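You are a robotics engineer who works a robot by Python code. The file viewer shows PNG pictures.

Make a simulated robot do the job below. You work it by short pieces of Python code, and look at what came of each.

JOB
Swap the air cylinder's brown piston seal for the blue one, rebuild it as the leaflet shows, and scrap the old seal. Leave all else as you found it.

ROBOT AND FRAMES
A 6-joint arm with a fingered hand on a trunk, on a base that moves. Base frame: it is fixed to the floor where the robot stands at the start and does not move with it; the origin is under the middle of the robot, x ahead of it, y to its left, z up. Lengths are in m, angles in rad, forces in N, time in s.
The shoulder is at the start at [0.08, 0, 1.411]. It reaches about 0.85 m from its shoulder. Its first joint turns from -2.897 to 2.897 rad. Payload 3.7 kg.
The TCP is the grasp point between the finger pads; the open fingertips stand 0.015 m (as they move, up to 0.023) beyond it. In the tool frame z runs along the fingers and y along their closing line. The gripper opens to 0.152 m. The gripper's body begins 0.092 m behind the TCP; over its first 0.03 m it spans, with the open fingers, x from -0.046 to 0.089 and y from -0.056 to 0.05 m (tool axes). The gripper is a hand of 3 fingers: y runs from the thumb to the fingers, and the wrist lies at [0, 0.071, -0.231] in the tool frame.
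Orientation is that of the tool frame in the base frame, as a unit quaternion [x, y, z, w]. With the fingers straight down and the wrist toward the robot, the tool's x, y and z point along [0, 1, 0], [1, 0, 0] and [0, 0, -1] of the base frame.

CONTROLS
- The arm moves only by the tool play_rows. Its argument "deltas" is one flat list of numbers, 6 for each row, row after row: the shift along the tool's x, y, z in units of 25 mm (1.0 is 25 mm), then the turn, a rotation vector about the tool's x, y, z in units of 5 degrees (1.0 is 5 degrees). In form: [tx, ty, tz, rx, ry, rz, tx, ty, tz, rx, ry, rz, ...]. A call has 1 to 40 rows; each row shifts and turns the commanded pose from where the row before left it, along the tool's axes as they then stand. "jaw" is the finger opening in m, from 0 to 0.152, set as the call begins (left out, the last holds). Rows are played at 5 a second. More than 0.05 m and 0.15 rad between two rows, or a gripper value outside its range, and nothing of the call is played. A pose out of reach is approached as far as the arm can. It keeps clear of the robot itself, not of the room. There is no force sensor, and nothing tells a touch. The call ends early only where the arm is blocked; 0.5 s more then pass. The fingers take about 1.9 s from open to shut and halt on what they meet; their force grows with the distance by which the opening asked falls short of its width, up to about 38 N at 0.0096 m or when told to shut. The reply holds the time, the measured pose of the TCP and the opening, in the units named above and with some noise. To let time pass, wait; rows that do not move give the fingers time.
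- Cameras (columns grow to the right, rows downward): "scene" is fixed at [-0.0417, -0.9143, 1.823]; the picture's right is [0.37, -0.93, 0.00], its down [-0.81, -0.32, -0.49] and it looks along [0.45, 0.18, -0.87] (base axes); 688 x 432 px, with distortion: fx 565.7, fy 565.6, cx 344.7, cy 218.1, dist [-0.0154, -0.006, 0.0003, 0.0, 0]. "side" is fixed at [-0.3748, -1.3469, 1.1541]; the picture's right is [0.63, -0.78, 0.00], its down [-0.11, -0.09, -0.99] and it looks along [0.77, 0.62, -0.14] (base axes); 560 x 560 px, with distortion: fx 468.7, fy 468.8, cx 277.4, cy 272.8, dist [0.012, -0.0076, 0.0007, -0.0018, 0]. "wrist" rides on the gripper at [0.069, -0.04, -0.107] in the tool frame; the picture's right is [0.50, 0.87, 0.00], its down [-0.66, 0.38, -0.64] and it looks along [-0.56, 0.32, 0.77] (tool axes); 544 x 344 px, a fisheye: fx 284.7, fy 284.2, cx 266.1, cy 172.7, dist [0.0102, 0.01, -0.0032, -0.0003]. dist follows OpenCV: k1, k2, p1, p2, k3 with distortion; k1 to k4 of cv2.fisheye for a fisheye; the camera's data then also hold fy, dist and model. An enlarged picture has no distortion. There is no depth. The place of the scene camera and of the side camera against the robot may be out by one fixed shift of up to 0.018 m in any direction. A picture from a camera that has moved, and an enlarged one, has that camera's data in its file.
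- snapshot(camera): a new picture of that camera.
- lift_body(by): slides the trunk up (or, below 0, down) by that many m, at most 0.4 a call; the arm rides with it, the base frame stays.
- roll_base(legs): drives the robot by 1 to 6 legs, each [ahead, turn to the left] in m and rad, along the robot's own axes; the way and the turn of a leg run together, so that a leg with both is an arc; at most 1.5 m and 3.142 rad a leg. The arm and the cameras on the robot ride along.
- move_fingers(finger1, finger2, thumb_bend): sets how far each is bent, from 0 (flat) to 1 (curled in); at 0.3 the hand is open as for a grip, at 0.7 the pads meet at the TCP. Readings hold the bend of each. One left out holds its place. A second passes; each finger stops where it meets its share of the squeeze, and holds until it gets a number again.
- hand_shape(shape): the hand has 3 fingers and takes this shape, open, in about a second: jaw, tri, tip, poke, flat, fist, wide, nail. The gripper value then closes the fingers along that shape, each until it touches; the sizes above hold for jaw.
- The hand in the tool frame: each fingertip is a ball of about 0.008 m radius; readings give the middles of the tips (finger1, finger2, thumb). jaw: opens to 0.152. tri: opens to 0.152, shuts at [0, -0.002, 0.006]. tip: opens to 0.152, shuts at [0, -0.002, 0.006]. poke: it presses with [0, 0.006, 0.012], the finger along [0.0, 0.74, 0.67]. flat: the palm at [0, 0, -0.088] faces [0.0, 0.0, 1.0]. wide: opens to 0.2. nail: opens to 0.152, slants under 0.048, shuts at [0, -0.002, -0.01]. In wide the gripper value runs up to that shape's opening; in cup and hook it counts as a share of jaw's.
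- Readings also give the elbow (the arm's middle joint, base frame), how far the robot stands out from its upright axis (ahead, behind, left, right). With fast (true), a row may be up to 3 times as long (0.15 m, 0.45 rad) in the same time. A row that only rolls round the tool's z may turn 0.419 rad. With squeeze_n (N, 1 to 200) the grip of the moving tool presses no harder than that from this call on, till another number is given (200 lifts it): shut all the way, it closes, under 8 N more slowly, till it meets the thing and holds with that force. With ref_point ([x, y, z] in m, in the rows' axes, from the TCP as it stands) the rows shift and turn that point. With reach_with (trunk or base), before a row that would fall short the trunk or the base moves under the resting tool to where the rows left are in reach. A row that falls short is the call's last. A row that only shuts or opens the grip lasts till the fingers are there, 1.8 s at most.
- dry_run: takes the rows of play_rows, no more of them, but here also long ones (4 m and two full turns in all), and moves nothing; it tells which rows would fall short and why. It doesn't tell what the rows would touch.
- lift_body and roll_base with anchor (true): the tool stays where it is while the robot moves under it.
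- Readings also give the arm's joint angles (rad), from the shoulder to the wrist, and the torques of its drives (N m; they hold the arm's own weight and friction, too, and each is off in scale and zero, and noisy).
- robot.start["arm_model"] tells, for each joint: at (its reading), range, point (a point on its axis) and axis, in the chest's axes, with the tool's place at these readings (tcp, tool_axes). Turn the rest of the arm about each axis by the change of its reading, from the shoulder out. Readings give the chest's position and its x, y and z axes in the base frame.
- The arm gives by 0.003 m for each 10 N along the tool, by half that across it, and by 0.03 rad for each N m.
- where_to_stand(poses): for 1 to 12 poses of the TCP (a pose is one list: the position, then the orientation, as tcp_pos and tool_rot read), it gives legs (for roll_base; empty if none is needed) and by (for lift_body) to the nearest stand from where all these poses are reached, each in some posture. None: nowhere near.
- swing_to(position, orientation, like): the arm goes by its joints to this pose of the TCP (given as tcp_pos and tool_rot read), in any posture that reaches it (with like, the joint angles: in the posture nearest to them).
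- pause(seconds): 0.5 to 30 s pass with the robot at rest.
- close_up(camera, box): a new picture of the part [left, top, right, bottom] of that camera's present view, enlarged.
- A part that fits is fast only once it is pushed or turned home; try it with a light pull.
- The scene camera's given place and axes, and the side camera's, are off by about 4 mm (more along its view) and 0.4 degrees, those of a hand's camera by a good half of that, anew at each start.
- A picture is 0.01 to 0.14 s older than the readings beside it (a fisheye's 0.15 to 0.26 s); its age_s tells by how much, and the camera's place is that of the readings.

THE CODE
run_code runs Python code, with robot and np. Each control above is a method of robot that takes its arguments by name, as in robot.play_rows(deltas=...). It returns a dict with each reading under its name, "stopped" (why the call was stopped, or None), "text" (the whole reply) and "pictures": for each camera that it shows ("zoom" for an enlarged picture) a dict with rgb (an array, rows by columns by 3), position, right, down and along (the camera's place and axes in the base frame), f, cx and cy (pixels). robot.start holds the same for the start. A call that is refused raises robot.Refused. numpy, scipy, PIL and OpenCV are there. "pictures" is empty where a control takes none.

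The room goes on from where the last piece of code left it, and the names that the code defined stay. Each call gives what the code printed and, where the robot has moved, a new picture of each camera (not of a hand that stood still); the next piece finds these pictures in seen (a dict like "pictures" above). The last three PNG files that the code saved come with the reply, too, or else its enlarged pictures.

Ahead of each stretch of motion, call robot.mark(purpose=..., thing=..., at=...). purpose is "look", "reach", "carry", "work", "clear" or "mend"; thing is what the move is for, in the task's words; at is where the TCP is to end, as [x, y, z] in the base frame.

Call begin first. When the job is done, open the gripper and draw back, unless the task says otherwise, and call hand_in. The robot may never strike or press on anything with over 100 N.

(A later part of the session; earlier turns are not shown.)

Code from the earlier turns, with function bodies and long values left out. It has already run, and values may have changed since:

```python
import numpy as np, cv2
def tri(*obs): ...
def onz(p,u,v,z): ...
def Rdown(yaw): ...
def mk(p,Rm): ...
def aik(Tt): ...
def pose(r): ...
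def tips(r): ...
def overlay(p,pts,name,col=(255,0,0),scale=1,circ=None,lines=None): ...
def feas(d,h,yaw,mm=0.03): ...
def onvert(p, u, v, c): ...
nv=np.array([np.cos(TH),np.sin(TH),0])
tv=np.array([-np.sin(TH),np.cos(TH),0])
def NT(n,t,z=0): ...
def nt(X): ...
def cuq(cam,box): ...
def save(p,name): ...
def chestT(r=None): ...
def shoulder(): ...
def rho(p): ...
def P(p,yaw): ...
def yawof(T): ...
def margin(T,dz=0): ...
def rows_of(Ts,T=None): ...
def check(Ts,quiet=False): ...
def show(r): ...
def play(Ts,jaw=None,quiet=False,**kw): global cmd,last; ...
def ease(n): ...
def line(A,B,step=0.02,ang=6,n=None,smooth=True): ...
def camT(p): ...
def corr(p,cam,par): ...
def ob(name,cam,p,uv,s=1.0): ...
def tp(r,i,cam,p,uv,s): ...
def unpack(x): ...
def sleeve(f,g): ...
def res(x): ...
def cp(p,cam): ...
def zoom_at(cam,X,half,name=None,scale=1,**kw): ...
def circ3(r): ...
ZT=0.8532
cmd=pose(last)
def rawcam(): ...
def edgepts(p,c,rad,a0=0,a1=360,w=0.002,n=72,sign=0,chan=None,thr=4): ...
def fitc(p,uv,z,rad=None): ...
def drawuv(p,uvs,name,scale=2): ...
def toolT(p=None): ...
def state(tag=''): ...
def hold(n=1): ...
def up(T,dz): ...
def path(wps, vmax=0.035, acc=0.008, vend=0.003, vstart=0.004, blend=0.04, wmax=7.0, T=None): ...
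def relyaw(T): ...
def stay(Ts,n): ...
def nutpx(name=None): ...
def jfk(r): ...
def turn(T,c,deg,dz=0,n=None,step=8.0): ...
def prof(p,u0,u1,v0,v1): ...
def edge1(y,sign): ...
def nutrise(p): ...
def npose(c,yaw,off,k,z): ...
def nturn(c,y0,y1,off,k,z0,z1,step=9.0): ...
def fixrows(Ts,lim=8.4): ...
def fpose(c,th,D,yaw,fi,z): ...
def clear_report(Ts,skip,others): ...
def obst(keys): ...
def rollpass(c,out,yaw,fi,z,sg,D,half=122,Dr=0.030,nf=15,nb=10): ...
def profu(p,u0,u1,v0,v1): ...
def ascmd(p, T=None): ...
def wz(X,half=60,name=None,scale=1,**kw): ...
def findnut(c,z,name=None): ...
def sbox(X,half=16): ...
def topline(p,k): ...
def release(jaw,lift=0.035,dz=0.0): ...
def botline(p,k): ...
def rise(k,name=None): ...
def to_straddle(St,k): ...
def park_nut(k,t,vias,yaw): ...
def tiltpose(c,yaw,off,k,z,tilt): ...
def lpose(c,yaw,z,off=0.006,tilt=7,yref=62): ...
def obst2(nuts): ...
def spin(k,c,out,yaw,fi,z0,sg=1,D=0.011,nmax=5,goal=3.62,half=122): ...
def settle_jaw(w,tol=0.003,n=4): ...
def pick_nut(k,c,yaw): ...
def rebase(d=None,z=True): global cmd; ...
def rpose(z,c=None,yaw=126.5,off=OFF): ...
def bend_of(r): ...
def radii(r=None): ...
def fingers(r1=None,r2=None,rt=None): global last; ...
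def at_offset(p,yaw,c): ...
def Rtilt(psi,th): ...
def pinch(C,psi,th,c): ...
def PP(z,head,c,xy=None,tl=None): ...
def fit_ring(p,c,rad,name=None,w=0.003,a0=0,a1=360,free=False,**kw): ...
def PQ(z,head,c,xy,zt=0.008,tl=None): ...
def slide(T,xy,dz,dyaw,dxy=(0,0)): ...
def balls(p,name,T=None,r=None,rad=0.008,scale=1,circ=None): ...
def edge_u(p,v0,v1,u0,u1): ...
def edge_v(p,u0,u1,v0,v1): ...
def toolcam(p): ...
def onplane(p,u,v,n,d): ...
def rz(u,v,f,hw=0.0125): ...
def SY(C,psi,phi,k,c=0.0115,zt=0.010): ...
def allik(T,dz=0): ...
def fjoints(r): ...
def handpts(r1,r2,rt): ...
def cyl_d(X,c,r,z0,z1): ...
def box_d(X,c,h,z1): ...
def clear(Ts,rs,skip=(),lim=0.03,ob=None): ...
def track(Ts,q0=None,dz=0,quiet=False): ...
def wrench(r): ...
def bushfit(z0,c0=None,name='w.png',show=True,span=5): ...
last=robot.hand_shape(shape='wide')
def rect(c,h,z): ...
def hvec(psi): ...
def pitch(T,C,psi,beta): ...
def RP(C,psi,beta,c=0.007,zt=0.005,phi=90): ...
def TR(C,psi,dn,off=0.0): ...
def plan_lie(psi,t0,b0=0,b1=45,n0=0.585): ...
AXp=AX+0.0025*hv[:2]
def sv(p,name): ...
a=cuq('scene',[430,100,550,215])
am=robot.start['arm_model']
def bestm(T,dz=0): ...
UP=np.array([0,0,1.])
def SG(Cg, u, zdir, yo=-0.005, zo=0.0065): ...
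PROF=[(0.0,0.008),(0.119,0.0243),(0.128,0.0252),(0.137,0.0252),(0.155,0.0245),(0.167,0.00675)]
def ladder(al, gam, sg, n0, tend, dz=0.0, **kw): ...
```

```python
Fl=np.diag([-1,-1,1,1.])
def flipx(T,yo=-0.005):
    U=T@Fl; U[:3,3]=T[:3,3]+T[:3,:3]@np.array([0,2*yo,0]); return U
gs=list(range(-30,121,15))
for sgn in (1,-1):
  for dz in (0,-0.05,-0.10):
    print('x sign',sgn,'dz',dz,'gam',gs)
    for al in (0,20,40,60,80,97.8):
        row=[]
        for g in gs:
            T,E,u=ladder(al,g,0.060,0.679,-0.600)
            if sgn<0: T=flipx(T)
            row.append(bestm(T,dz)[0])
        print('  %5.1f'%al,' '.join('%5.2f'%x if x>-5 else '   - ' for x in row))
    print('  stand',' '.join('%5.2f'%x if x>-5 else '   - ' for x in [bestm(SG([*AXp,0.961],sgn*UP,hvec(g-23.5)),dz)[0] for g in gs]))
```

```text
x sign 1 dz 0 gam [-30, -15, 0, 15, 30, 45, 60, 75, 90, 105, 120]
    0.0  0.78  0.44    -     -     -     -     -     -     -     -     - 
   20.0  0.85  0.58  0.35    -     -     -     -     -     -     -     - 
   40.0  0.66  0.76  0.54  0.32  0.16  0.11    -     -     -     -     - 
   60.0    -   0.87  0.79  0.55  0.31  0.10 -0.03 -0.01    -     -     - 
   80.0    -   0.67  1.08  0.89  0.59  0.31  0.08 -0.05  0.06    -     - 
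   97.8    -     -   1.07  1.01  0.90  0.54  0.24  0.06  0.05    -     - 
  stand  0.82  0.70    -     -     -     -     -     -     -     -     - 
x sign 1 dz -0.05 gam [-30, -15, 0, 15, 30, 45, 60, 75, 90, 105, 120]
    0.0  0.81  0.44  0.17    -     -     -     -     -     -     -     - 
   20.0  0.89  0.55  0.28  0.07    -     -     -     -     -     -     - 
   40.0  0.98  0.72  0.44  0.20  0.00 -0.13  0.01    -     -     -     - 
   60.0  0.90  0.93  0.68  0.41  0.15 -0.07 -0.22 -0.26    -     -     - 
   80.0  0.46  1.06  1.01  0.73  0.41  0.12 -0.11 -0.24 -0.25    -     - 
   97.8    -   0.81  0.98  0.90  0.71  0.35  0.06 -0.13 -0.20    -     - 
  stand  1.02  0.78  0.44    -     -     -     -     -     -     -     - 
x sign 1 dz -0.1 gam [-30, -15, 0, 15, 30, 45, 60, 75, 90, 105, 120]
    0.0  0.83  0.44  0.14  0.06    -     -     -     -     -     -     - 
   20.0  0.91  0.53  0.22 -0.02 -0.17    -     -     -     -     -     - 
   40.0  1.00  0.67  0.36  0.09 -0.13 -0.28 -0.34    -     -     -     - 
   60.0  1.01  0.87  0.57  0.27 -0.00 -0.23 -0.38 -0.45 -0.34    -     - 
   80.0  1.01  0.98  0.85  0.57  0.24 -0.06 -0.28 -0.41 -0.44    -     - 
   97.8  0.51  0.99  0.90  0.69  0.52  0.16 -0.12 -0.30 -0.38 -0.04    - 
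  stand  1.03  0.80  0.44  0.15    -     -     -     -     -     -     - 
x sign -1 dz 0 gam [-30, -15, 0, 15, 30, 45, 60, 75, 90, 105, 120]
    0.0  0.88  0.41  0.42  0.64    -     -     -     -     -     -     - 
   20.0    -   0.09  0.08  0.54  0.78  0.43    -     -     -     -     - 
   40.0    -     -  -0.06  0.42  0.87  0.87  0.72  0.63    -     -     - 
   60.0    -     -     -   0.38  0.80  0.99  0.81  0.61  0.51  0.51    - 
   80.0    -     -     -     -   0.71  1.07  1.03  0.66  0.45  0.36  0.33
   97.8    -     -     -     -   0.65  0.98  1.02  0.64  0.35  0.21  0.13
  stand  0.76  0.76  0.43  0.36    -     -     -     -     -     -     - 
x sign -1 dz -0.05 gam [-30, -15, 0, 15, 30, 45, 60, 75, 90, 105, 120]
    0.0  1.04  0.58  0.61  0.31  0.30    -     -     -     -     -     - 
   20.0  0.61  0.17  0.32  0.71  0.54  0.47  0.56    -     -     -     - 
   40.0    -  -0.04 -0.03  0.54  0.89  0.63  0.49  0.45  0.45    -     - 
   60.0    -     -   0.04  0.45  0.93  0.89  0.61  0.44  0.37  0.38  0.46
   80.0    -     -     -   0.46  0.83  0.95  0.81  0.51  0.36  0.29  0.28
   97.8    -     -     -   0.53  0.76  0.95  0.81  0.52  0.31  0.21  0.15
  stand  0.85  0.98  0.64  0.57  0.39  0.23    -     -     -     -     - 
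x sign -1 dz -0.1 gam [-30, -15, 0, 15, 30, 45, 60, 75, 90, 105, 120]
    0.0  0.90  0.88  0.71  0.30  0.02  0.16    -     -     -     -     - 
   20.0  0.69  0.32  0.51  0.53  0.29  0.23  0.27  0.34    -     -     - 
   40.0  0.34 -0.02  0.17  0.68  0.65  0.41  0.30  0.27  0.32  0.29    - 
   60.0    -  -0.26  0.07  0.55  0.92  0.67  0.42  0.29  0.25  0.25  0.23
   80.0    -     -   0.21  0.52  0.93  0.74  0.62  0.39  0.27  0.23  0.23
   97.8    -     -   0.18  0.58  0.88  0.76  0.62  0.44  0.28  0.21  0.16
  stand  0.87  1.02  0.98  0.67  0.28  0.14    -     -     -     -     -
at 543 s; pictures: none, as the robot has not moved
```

```python
PS=-36
SGs=0.070; ZTOP=1.0235; DZL=-0.0027
G1=SG([*AXp,0.999],UP,hvec(PS),yo=-0.0085,zo=0.0075)
G2=SG([*AXp,ZTOP-SGs+DZL+0.012],UP,hvec(PS),yo=-0.0075,zo=0.0075)
G3=SG([*AXp,ZTOP-SGs+DZL],UP,hvec(PS),yo=-0.0055,zo=0.0075)
Ts=path([(G1,0.012),(G2,0.014),(G3,0.006)],vmax=0.03,wmax=5.5,acc=0.005,blend=0.012)
print(len(Ts)); track(Ts)
for i,T in enumerate(Ts):
    r1=max(0.036,0.088-i*0.008); r2=min(0.036,0.025+i*0.008); rt=min(0.036,0.022+i*0.008)
    print(i,np.round(T[:3,3],4),end=' '); clear([up(T,0.0027)],(r1,r2,rt),lim=0.02)
print(robot.dry_run(deltas=rows_of(Ts))['text'])
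```

```text
20
rows 20 min margin 0.49 @19 max jump 0.11 min |q6| 1.17 end q [ 0.867  0.349  0.     0.523  1.765 -1.345 -0.721]
0 [ 0.418 -0.957  1.009] rod 3.9@0(ft.2)
1 [ 0.418 -0.958  1.008] rod 10.1@0(ft.2)
2 [ 0.417 -0.958  1.007] rod 15.0@0(f2.2)
3 [ 0.417 -0.958  1.006] rod 14.8@0(f2.2)
4 [ 0.416 -0.959  1.006] rod 14.6@0(f2.2)
5 [ 0.416 -0.959  1.005] rod 14.3@0(f2.2)
6 [ 0.415 -0.96   1.004] rod 14.0@0(f2.2)
7 [ 0.415 -0.96   1.004] rod 10.7@0(f1.2)
8 [ 0.414 -0.96   1.003] rod 10.4@0(f1.2)
9 [ 0.414 -0.961  1.002] rod 10.4@0(f1.2)
10 [ 0.413 -0.961  1.002] rod 10.5@0(f1.2)
11 [ 0.413 -0.961  1.001] rod 10.9@0(f1.2)
12 [ 0.412 -0.962  1.   ] rod 11.4@0(f2.2)
13 [ 0.412 -0.962  0.999] rod 10.8@0(f2.2)
14 [ 0.412 -0.962  0.993] rod 10.4@0(f2.2)
15 [ 0.412 -0.962  0.981] rod 10.0@0(f1.2)
16 [ 0.412 -0.962  0.969] rod 9.6@0(f1.2)  bush 14.2@0(f2.2)  stack 16.7@0(f2.1)
17 [ 0.412 -0.961  0.961] bush 9.0@0(f2.2)  rod 9.1@0(f1.2)  stack 10.8@0(f2.1)
18 [ 0.413 -0.961  0.956] bush 4.9@0(f2.2)  stack 6.5@0(f2.1)  rod 8.3@0(f1.2)
19 [ 0.413 -0.96   0.951] bush 2.1@0(f2.2)  stack 2.6@0(f2.2)  rod 7.5@0(f1.2)
every row is in reach
fingertips at the last pose, as now bent (base frame): [[0.393, -0.999, 1.026], [0.414, -0.975, 0.928], [0.431, -0.945, 0.95]]
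at 543 s; pictures: scene, wrist, side
```

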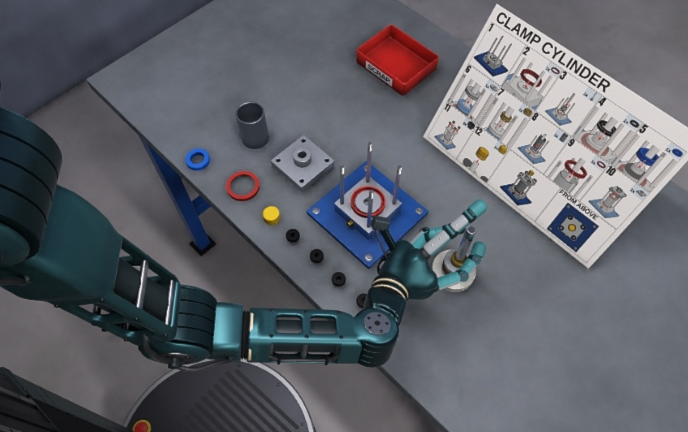

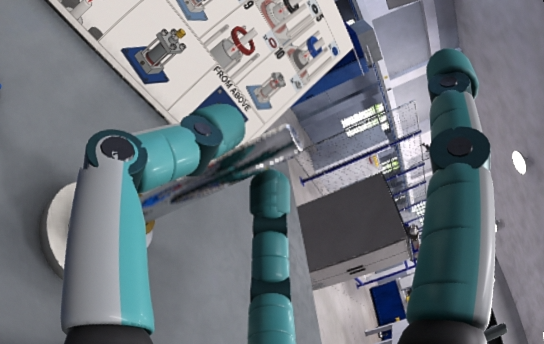

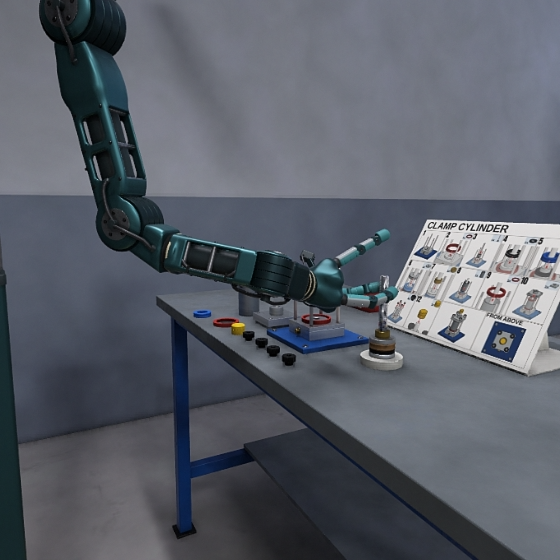

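```python
SGs=0.066
G2=SG([*AXp,ZTOP-SGs+DZL+0.012],UP,hvec(PS),yo=-0.0075,zo=0.0075)
G3=SG([*AXp,ZTOP-SGs+DZL],UP,hvec(PS),yo=-0.006,zo=0.0075)
Ts=path([(G1,0.03),(G2,0.016),(G3,0.008)],vmax=0.03,wmax=5.0,acc=0.006,blend=0.012)
print(len(Ts))
for i,T in enumerate(Ts):
    r1=max(0.032,0.088-i*0.008); r2=min(0.032,0.025+i*0.008); rt=min(0.032,0.022+i*0.008)
    print(i,end=' '); clear([up(T,0.0027)],(r1,r2,rt),lim=0.012)
robot.mark(purpose='reach',thing='piston rod',at=list(G3[:3,3]))
play(Ts,jaw=0.048); print(last['shape'],last['fingertips'],radii())
state('side')
p=ascmd(rawcam()); balls(p,'b1.png',scale=2,circ=[([*AXp,z+DZL],0.008,(0,255,0)) for z in (0.918,0.94,0.9575,0.975,1.0235)])
q=zoom_at('scene',np.array([*AXp,0.955]),45,'b2.png')
q=zoom_at('side',np.array([*AXp,0.945]),55,'b3.png')
```

```text
13
0 rod 3.9@0(ft.2)
1 rod 10.1@0(ft.2)
2 rod 11.7@0(ft.2)
3 rod 11.4@0(ft.2)
4 rod 10.8@0(ft.2)
5 rod 10.0@0(ft.2)
6 rod 9.1@0(ft.2)
7 rod 8.2@0(ft.2)
8 rod 7.8@0(ft.2)
9 rod 7.9@0(f1.2)
10 rod 7.4@0(f1.2)
11 rod 6.7@0(f1.2)  bush 8.5@0(f2.2)  stack 10.3@0(f2.1)
12 bush 4.6@0(f2.2)  stack 5.9@0(f2.1)  rod 6.0@0(f1.2)
t 545.8 tcp [ 0.413 -0.96   0.957] yaw -125.82 err mm [0.  0.7 1.7] deg [ 0.03 -0.18  0.18] w 0.0474 bend [0.57, 0.58, 0.57] chest z 1.4549 stop None
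wide [[0.0277, 0.0163, 0.0057], [-0.0283, 0.0164, 0.0061], [-0.0001, -0.0312, 0.0058]] [0.032 0.033 0.031]
side cam-cmd mm [-0.5  0.8 -0. ] [ 0.16 -0.31  0.09] | read-cmd [0.  0.7 1.7] [ 0.03 -0.18  0.18] | grip c [-0.3  0.8] dia 48.0 tipz [0.006 0.006 0.006] tq [1.6, 11.4, -0.08, 3.43, 0.47, -1.01, -0.06]
at 546 s; pictures: scene, wrist, side, b1.png, b2.png, b3.png
```

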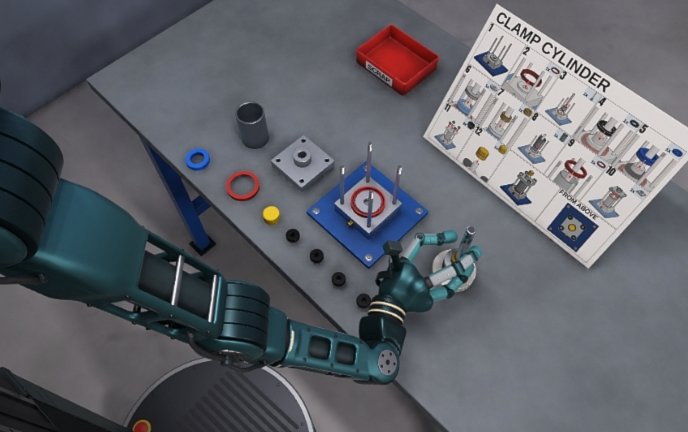

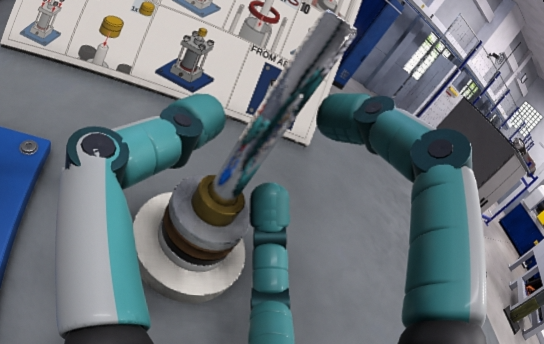

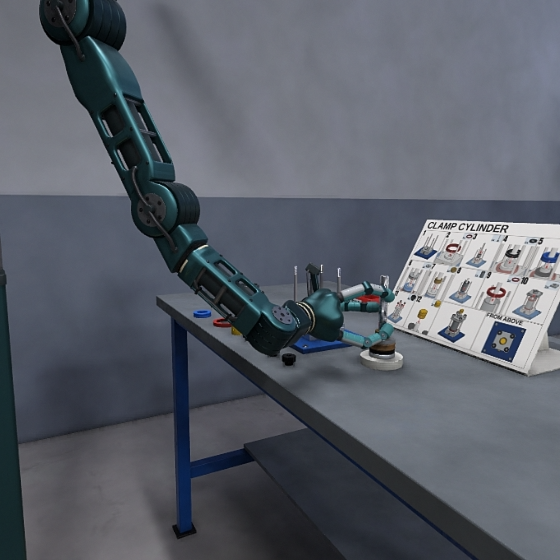

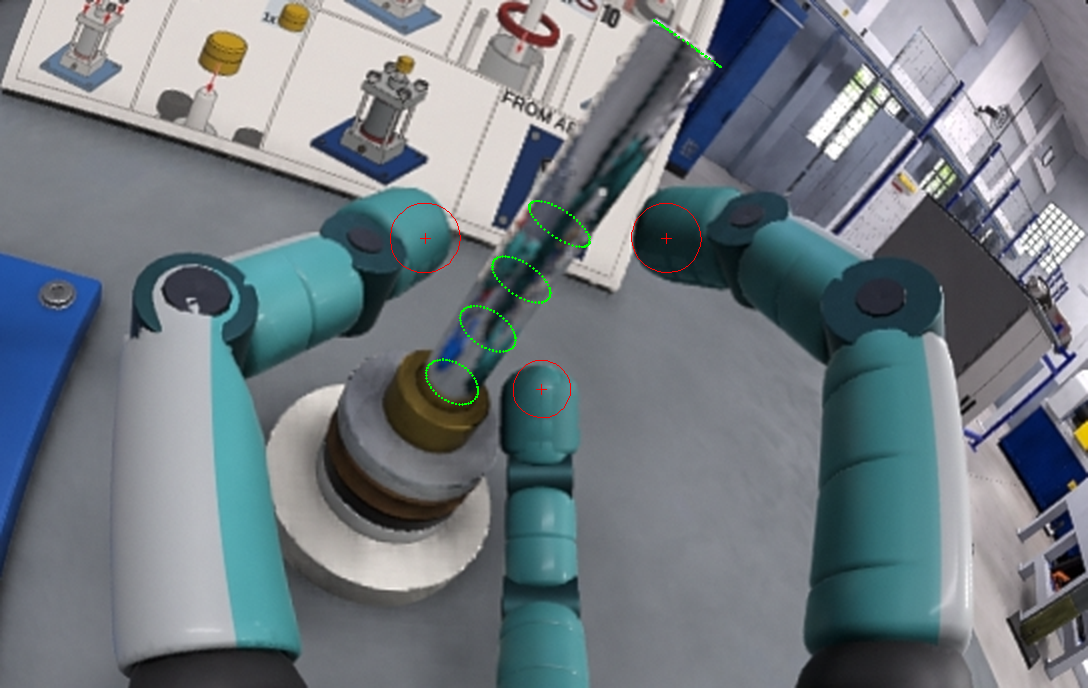

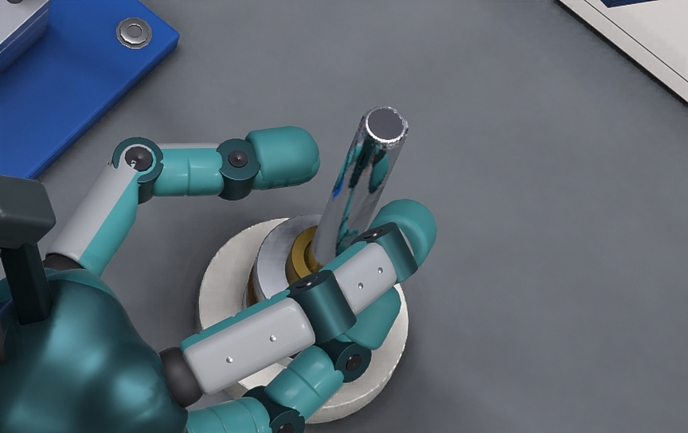

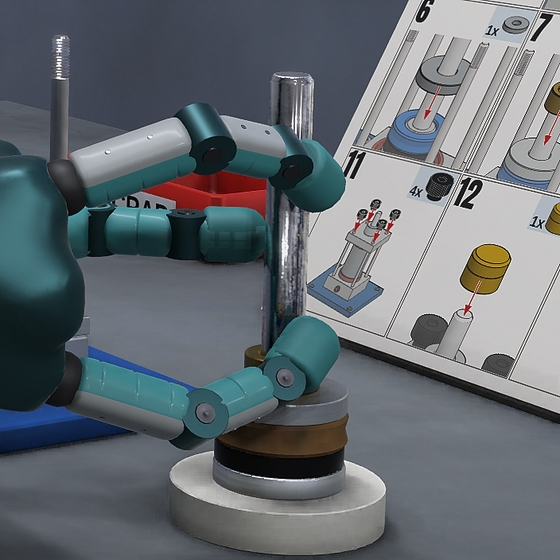

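```python
robot.mark(purpose='reach',thing='piston rod',at=list(cmd[:3,3]))
play(hold(2),jaw=0.0,squeeze_n=200); print(last['shape'],last['fingertips'],radii())
state('gripped')
p=ascmd(rawcam()); balls(p,'b1.png',scale=2,circ=[([*AXp,z+DZL],0.008,(0,255,0)) for z in (0.918,0.94,0.9575,0.975,1.0235)])
q=zoom_at('scene',np.array([*AXp,0.955]),45,'b2.png')
q=zoom_at('side',np.array([*AXp,0.945]),55,'b3.png')
```

```text
t 547.7 tcp [ 0.41  -0.96   0.954] yaw -125.92 err mm [-2.7  0.1 -1.3] deg [ 0.13 -0.13  0.08] w 0.0124 bend [0.69, 0.69, 0.63] chest z 1.4549 stop None
wide [[0.0097, 0.0047, 0.007], [-0.0078, 0.0053, 0.0076], [-0.0003, -0.024, 0.0069]] [0.011 0.009 0.024]
gripped cam-cmd mm [-1.   0.6 -0.2] [ 0.19 -0.24  0.06] | read-cmd [-2.7  0.1 -1.3] [ 0.13 -0.13  0.08] | grip c [ 0.5 -8.2] dia 15.7 tipz [0.007 0.008 0.007] tq [0.32, 11.63, -0.01, 4.1, 0.54, -1.24, -0.19]
at 548 s; pictures: scene, wrist, side, b1.png, b2.png, b3.png
```

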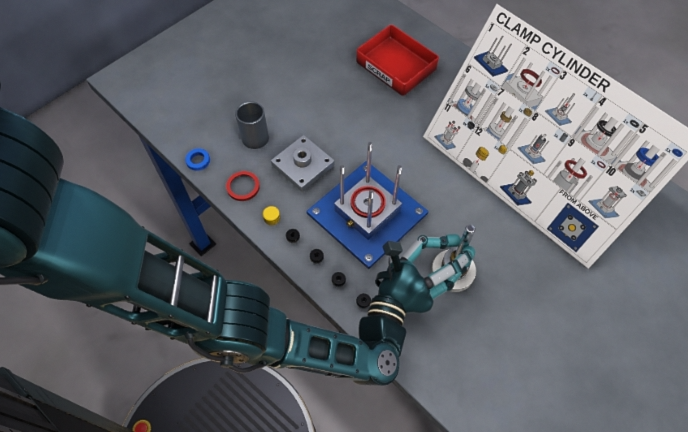

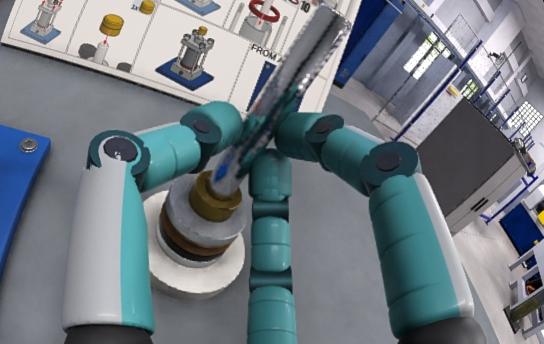

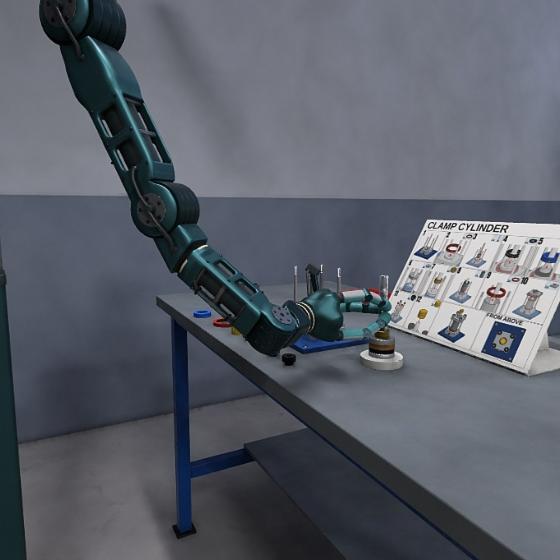

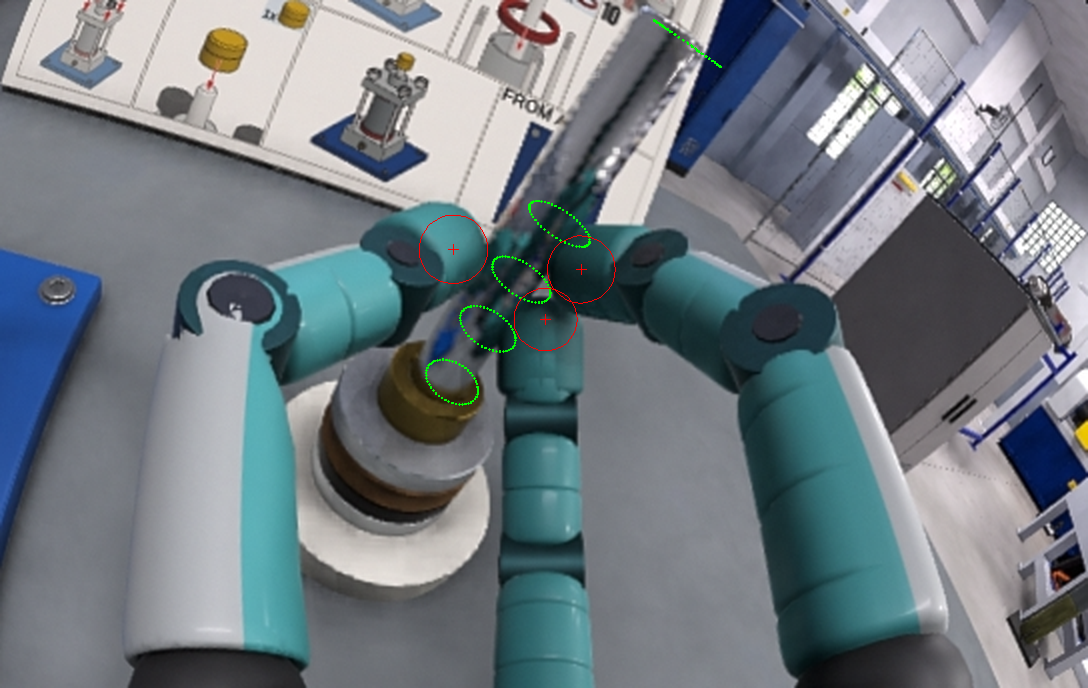

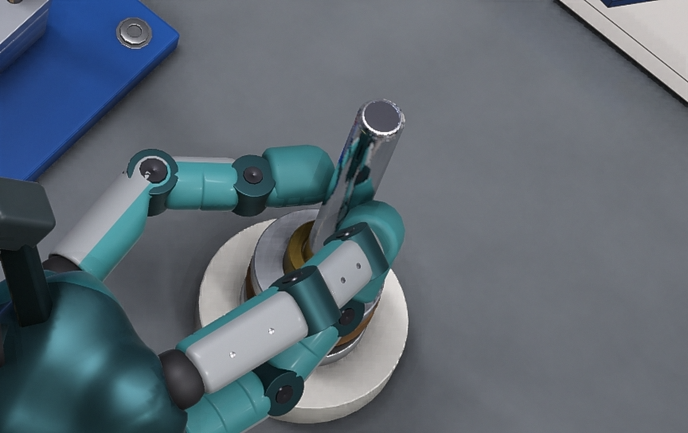

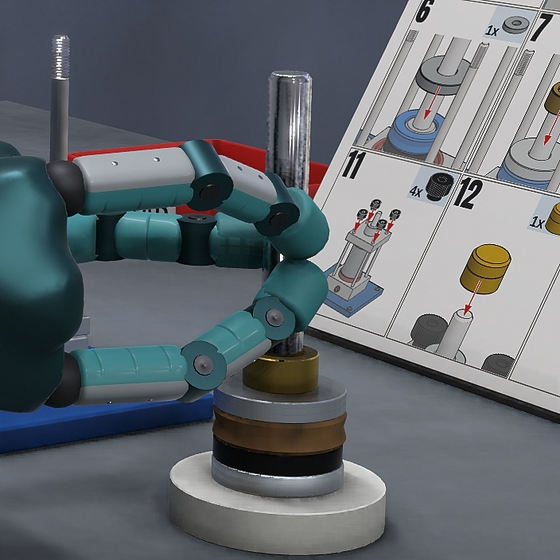

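```python
SGs=0.067; YO=-0.0095; ZO=0.0075; GEND=73; NL=0.679; TEND=-0.601
SCH=np.array([[0,-15],[20,-6],[34,4],[45,14],[60,28],[80,50],[97.8,GEND]])
def lad(al,dz=0.0,sg=None,yo=None,zo=None,nl=None,tend=None):
    g=np.interp(al,SCH[:,0],SCH[:,1]); n=(nl or NL)-0.0245*np.radians(GEND-max(g,4))
    return ladder(al,g,sg or SGs,n,tend or TEND,dz,yo=yo or YO,zo=zo or ZO)
A1=SG([*AXp,ZTOP-SGs+DZL+0.006],UP,hvec(PS),yo=YO,zo=ZO)
A2=up(A1,0.022)
A3=lad(10,0.028)[0]; A4=lad(22,0.001)[0]
Ts1=path([(A1,0.004),(A2,0.008),(A3,0.02),(A4,0.012)],vmax=0.02,wmax=4,acc=0.004,blend=[0.003,0.010,0.015])
Ts2=path([lad(a,0.001)[0] for a in (28,34,45,52,60,70,80,90,97.8)],vmax=0.012,wmax=4.5,acc=0.003,T=A4,vend=0.002)
print(len(Ts1),len(Ts2)); track(Ts1); track(Ts2,track.q)
for a in (10,22,34,60,90,97.8):
    T,E,u=lad(a); print(a,np.round(nt(T[:3,3]),3),'end',np.round(nt(E),3),'stub',np.round(nt(E-0.167*u),3))
clear(Ts1+Ts2,(0.011,0.009,0.024),skip=('rod','bush','stack'),lim=0.04)
print(robot.dry_run(deltas=rows_of((Ts1+Ts2)[::2]+[Ts2[-1]]))['text'])
# where the stub's foot runs on the way out of the stand
for T in Ts1: print(np.round(nt((T@np.array([SGs-0.167,YO,ZO,1]))[:3]),3),end=' ')
```

```text
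19 27
rows 19 min margin 0.33 @13 max jump 0.09 min |q6| 1.32 end q [ 1.284  0.231  0.     0.83   1.27  -1.654 -0.865]
rows 27 min margin 0.07 @26 max jump 0.07 min |q6| 1.66 end q [ 0.396  0.36   0.     1.237 -0.262 -1.934 -0.347]
10 [ 0.64  -0.775  0.954] end [ 0.649 -0.755  1.019] stub [ 0.649 -0.784  0.854]
22 [ 0.641 -0.756  0.952] end [ 0.649 -0.723  1.011] stub [ 0.649 -0.785  0.856]
34 [ 0.643 -0.737  0.945] end [ 0.649 -0.692  0.995] stub [ 0.649 -0.785  0.857]
60 [ 0.658 -0.7    0.929] end [ 0.66  -0.636  0.952] stub [ 0.66  -0.781  0.868]
90 [ 0.68  -0.67   0.889] end [ 0.675 -0.603  0.878] stub [ 0.675 -0.77   0.878]
97.8 [ 0.686 -0.666  0.88 ] end [ 0.679 -0.601  0.861] stub [ 0.679 -0.766  0.884]
table 4.6@45(ft.2)  nutR 24.1@42(ft.1)  disc 36.0@45(f2.2)  plate 37.8@45(f1.1)
every row is in reach
fingertips at the last pose, as now bent (base frame): [[0.371, -0.88, 0.876], [0.366, -0.893, 0.876], [0.345, -0.877, 0.867]]
[ 0.771 -0.711  0.858] [ 0.77  -0.712  0.862] [ 0.77  -0.712  0.87 ] [ 0.77  -0.712  0.877] [ 0.766 -0.714  0.881] [ 0.756 -0.72   0.882] [ 0.742 -0.729  0.882] [ 0.724 -0.739  0.882] [ 0.706 -0.75   0.882] [ 0.688 -0.761  0.882] [ 0.67  -0.772  0.882] [ 0.657 -0.78   0.882] [ 0.651 -0.783  0.879] [ 0.649 -0.784  0.875] [ 0.649 -0.785  0.871] [ 0.649 -0.785  0.866] [ 0.649 -0.785  0.862] [ 0.649 -0.785  0.858] [ 0.649 -0.785  0.857]
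at 548 s; pictures: scene, wrist, side
```

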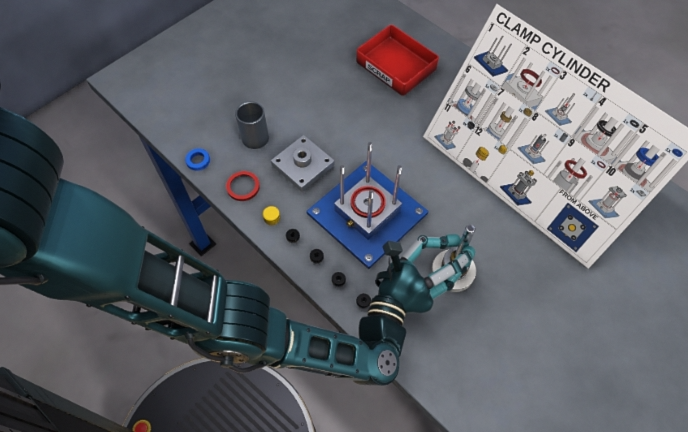

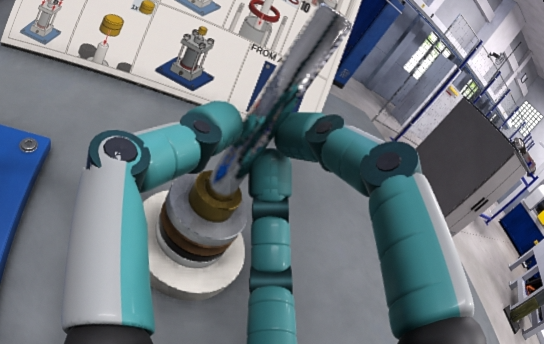

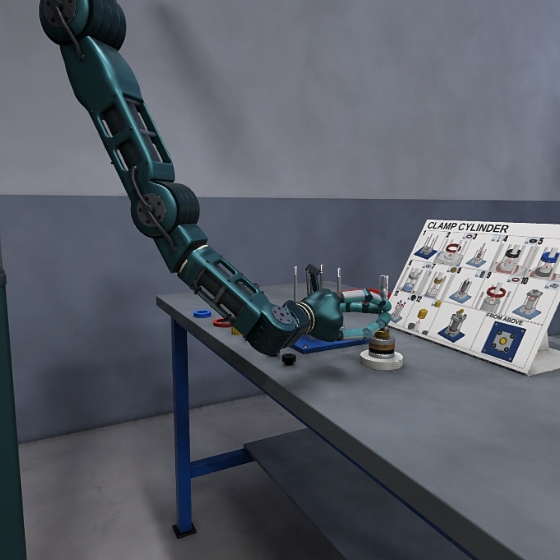

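```python
def pistonlines(T,sg,yo,zo):
    L=[]; a=np.linspace(0,2*np.pi,40)
    for s,r in ((0,0.008),(0.1055,0.0143),(0.119,0.0243),(0.155,0.0245),(0.167,0.0075)):
        L.append((T@np.stack([0*a+sg-s,yo+r*np.cos(a),zo+r*np.sin(a),0*a+1])).T[:,:3])
    return L
robot.mark(purpose='carry',thing='piston, to lie against the base plate',at=list(Ts2[-1][:3,3]))
play(Ts1); print(last['fingertips']); state('foot down')
p=ascmd(rawcam()); overlay(p,None,'b1.png',scale=2,lines=pistonlines(cmd,SGs,YO,ZO))
X=(cmd@np.array([-0.03,YO,ZO,1]))[:3]
q=zoom_at('scene',X,55,'b2.png',lines=pistonlines(cmd,SGs,YO,ZO))
q=zoom_at('side',X,60,'b3.png',lines=pistonlines(cmd,SGs,YO,ZO))
```

```text
t 552.1 tcp [ 0.288 -0.948  0.951] yaw -118.55 err mm [ 1.1  0.8 -2.1] deg [ 0.15 -0.09 -0.12] w 0.0154 bend [0.71, 0.71, 0.62] chest z 1.4573 stop None
[[0.0064, 0.0025, 0.0038], [-0.0053, 0.0033, 0.0047], [-0.0004, -0.021, 0.0067]]
foot down cam-cmd mm [-0.7  1.  -0.4] [-0.02 -0.1  -0.05] | read-cmd [ 1.1  0.8 -2.1] [ 0.15 -0.09 -0.12] | grip c [-0.2 -8.3] dia 9.4 tipz [0.004 0.005 0.007] tq [1.02, 11.7, -0.13, 4.7, 1.31, -1.33, -0.57]
at 552 s; pictures: scene, wrist, side, b1.png, b2.png, b3.png
```

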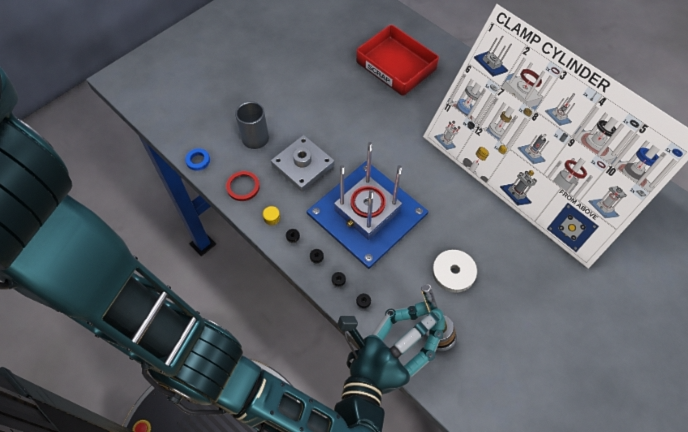

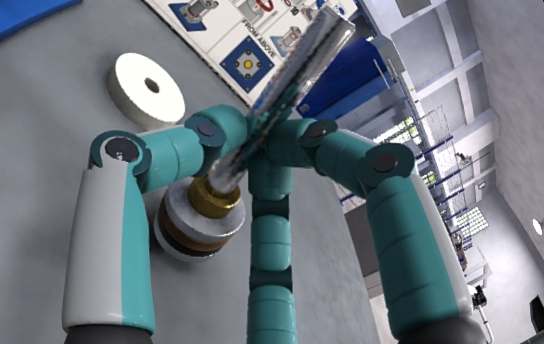

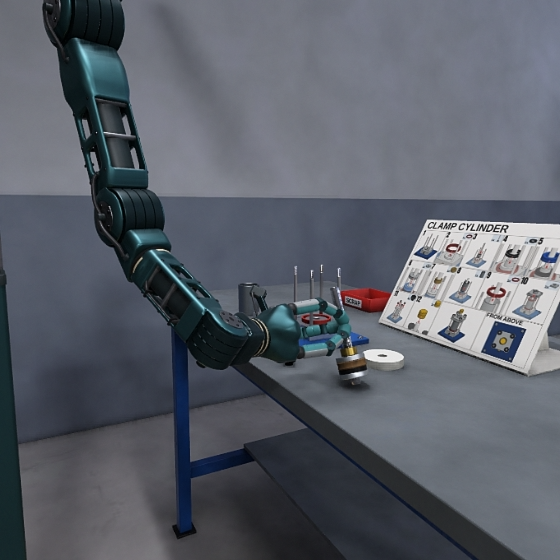

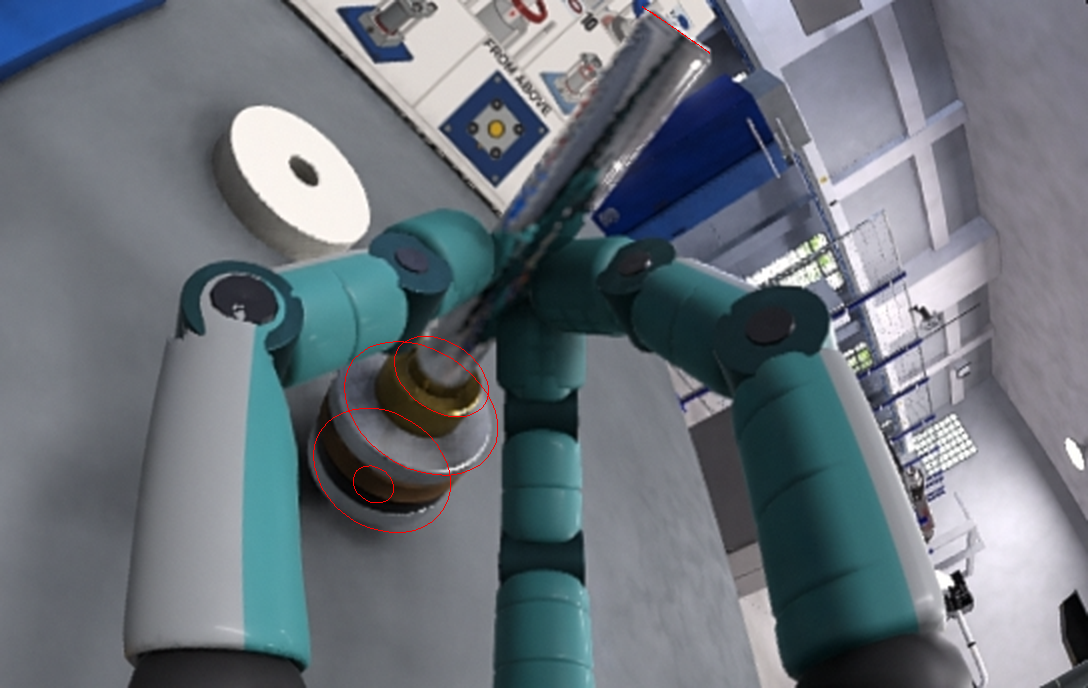

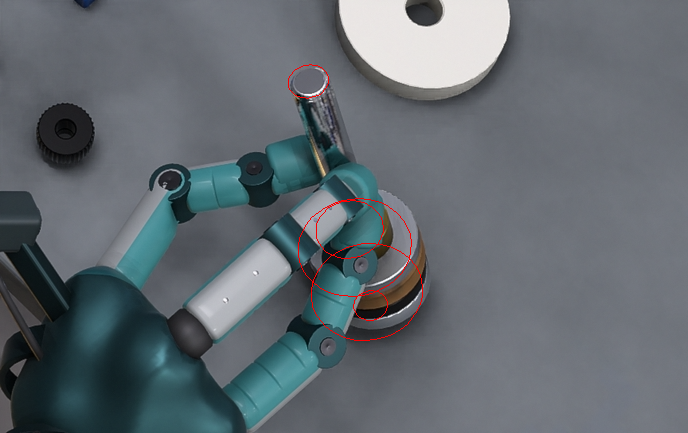

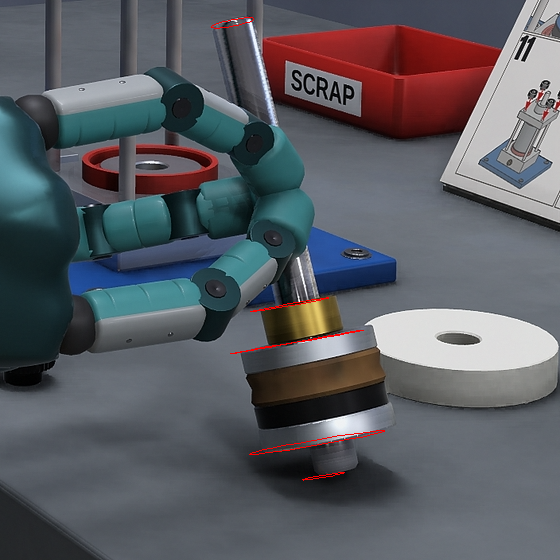

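```python
ZO=0.0092
Ts2=path([lad(a,d)[0] for a,d in ((28,0.0),(34,-0.0005),(45,-0.0005),(52,0),(60,0),(70,0),(80,0),(90,0.0005),(94,0.001))],vmax=0.013,wmax=5,acc=0.003,vend=0.002)
print(len(Ts2))
play(Ts2); print(last['fingertips']); state('nearly lying')
L=pistonlines(cmd,SGs,YO,ZO)
p=ascmd(rawcam()); overlay(p,None,'b1.png',scale=2,lines=L)
X=(cmd@np.array([-0.015,YO,ZO,1]))[:3]
q=zoom_at('scene',X,50,'b2.png',lines=L)
q=zoom_at('side',X,50,'b3.png',lines=L)
```

```text
24
t 557.2 tcp [ 0.359 -0.884  0.891] yaw -22.00 err mm [-0.6  0.2  3.5] deg [-0.3  -0.45 -0.15] w 0.0002 bend [0.71, 0.71, 0.71] chest z 1.4556 stop None
[[0.0047, 0.0034, 0.0067], [-0.0052, 0.003, 0.0067], [-0.0008, -0.0049, 0.0046]]
nearly lying cam-cmd mm [-1.8  0.8  3. ] [-0.22 -0.39 -0.12] | read-cmd [-0.6  0.2  3.5] [-0.3  -0.45 -0.15] | grip c [-0.1  0.6] dia -4.8 tipz [0.007 0.007 0.005] tq [0.2, 8.57, -0.23, 2.39, 0.01, -0.43, 0.05]
at 557 s; pictures: scene, wrist, side, b1.png, b2.png, b3.png
```

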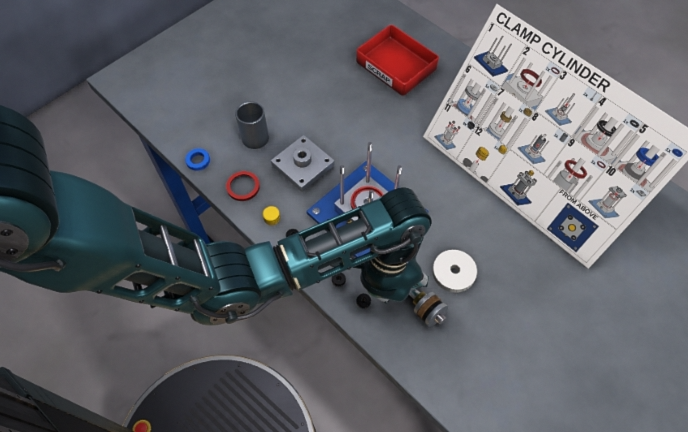

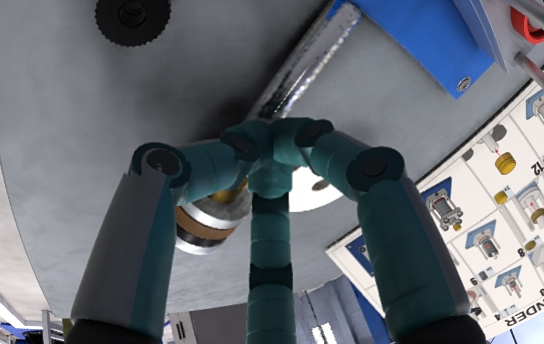

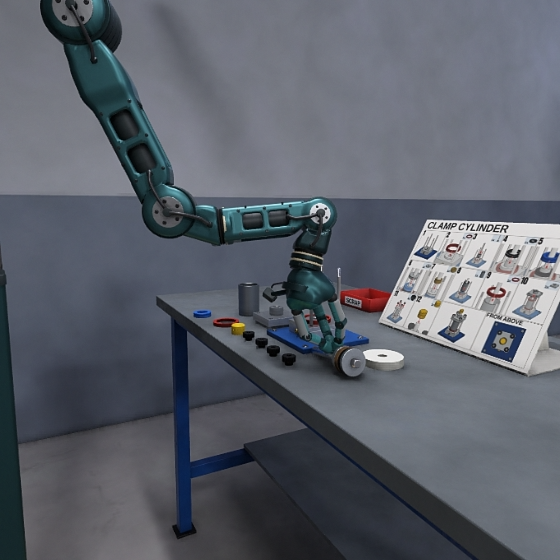

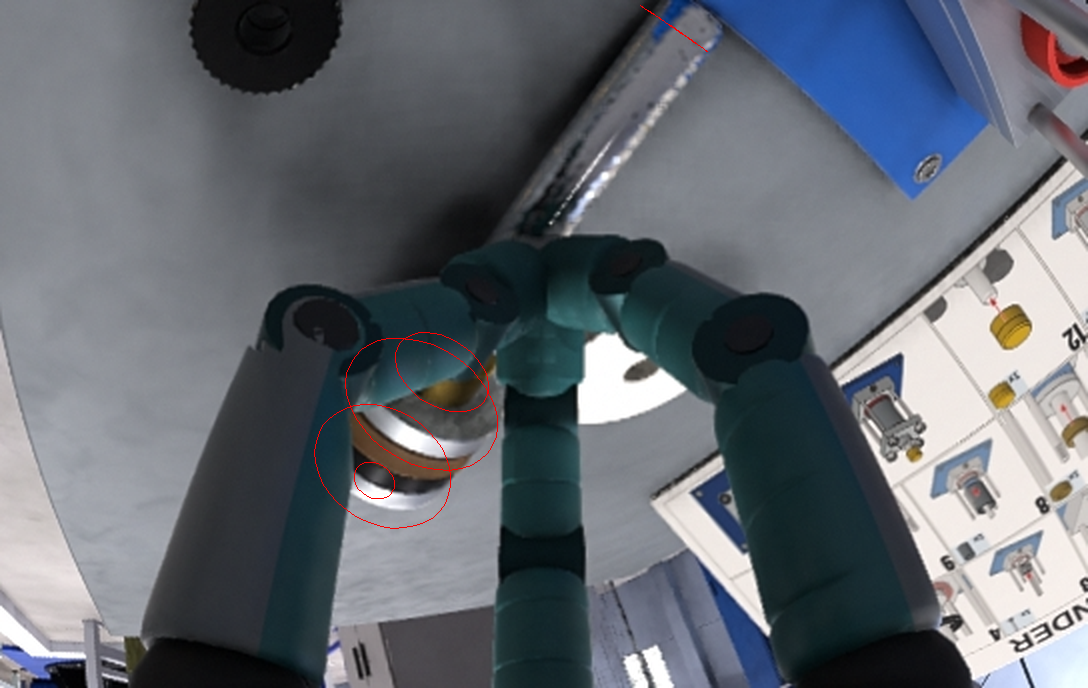

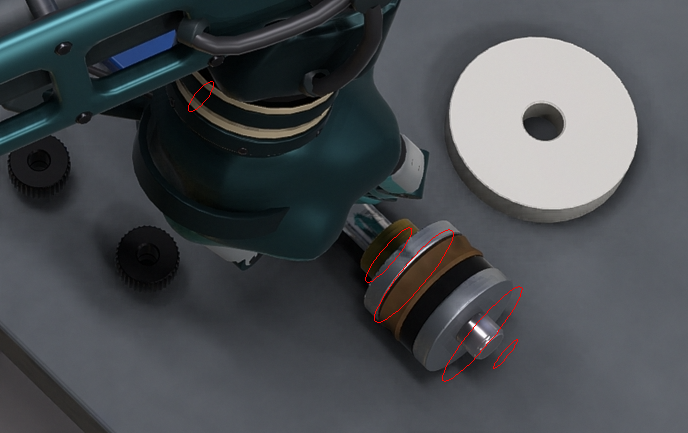

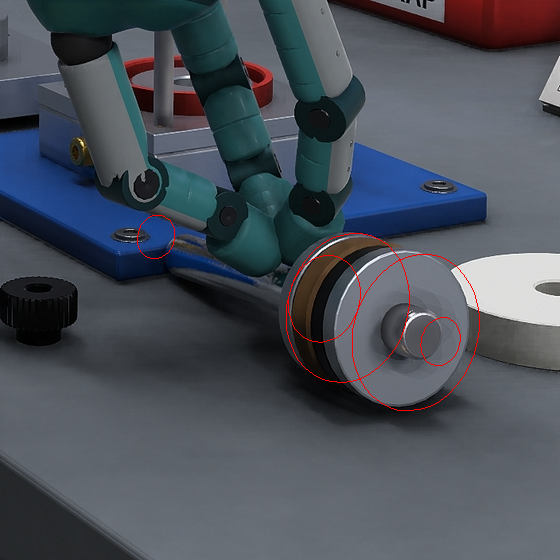

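```python
def lying(ne,te,hd,slope=7.8):
    a=np.radians(hd); s=np.radians(slope); hh=np.cos(a)*nv+np.sin(a)*tv; u=np.cos(s)*hh-np.sin(s)*UP
    return NT(ne,te,ZT+0.008*np.cos(s)),u
def plines(E,u,prof=((0,0.008),(0.1055,0.0143),(0.119,0.0243),(0.127,0.0243),(0.138,0.0245),(0.147,0.0245),(0.155,0.0245),(0.167,0.0075))):
    e1=np.cross(u,UP); e1/=np.linalg.norm(e1); e2=np.cross(u,e1); a=np.linspace(0,2*np.pi,48)[:,None]
    return [E-s*u+r*(np.cos(a)*e1+np.sin(a)*e2) for s,r in prof]
qs=zoom_at('scene',NT(0.68,-0.735,0.878),22,'b2.png'); qd=zoom_at('side',NT(0.68,-0.735,0.878),24,'b3.png')
pw=cp(cuq('wrist',[280,0,400,76]),'wrist'); sv(pw,'b1.png')
```

```text
at 557 s; pictures: b2.png, b3.png, b1.png
```

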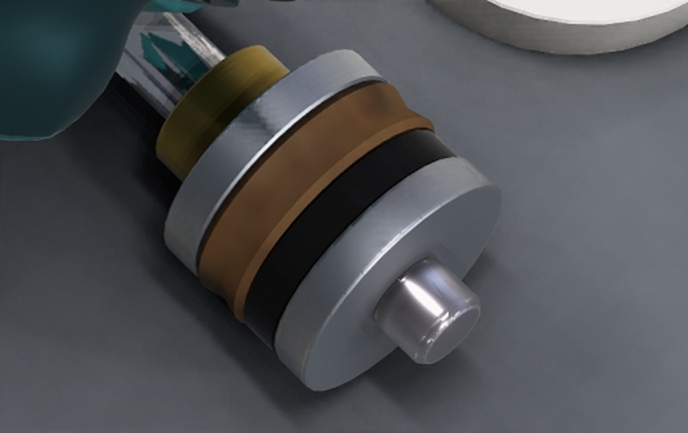

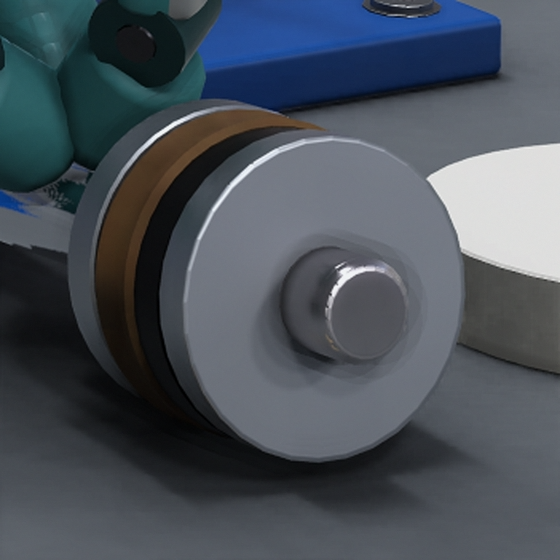

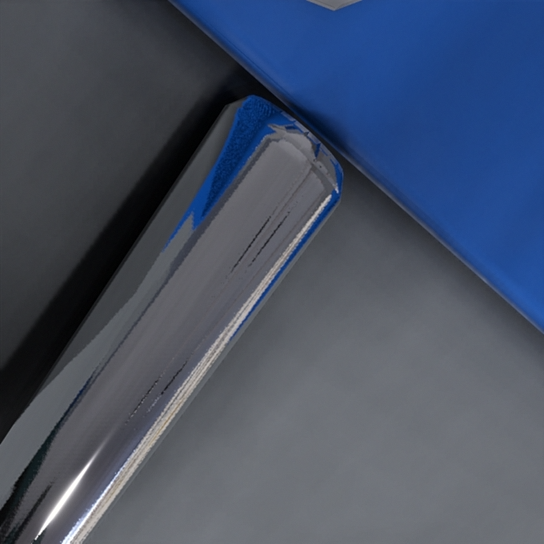

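```python
X,res=tri((qs,451,335),(qd,367,316)); print(np.round(nt(X),4),res)
E_=onz(pw,291,143,ZT+0.008); print(np.round(nt(E_),4))
hd=np.degrees(np.arctan2(nt(E_)[1]-nt(X)[1],nt(E_)[0]-nt(X)[0])); print(hd,np.linalg.norm(E_-X), np.degrees(np.arcsin((X[2]-E_[2])/np.linalg.norm(E_-X))))
LE,LU=lying(nt(E_)[0],-0.5965,hd)
overlay(qs,None,'b2.png',lines=plines(LE,LU)); overlay(qd,None,'b3.png',lines=plines(LE,LU))
pr=cp(rawcam(),'wrist'); overlay(pr,None,'b1.png',lines=plines(LE,LU),scale=2)
```

```text
[ 0.675 -0.762  0.882] [0.0001, 0.0001]
[ 0.687 -0.596  0.861]
85.77582453741655 0.16724547444583898 7.170648811385959
at 557 s; pictures: b2.png, b3.png, b1.png
```

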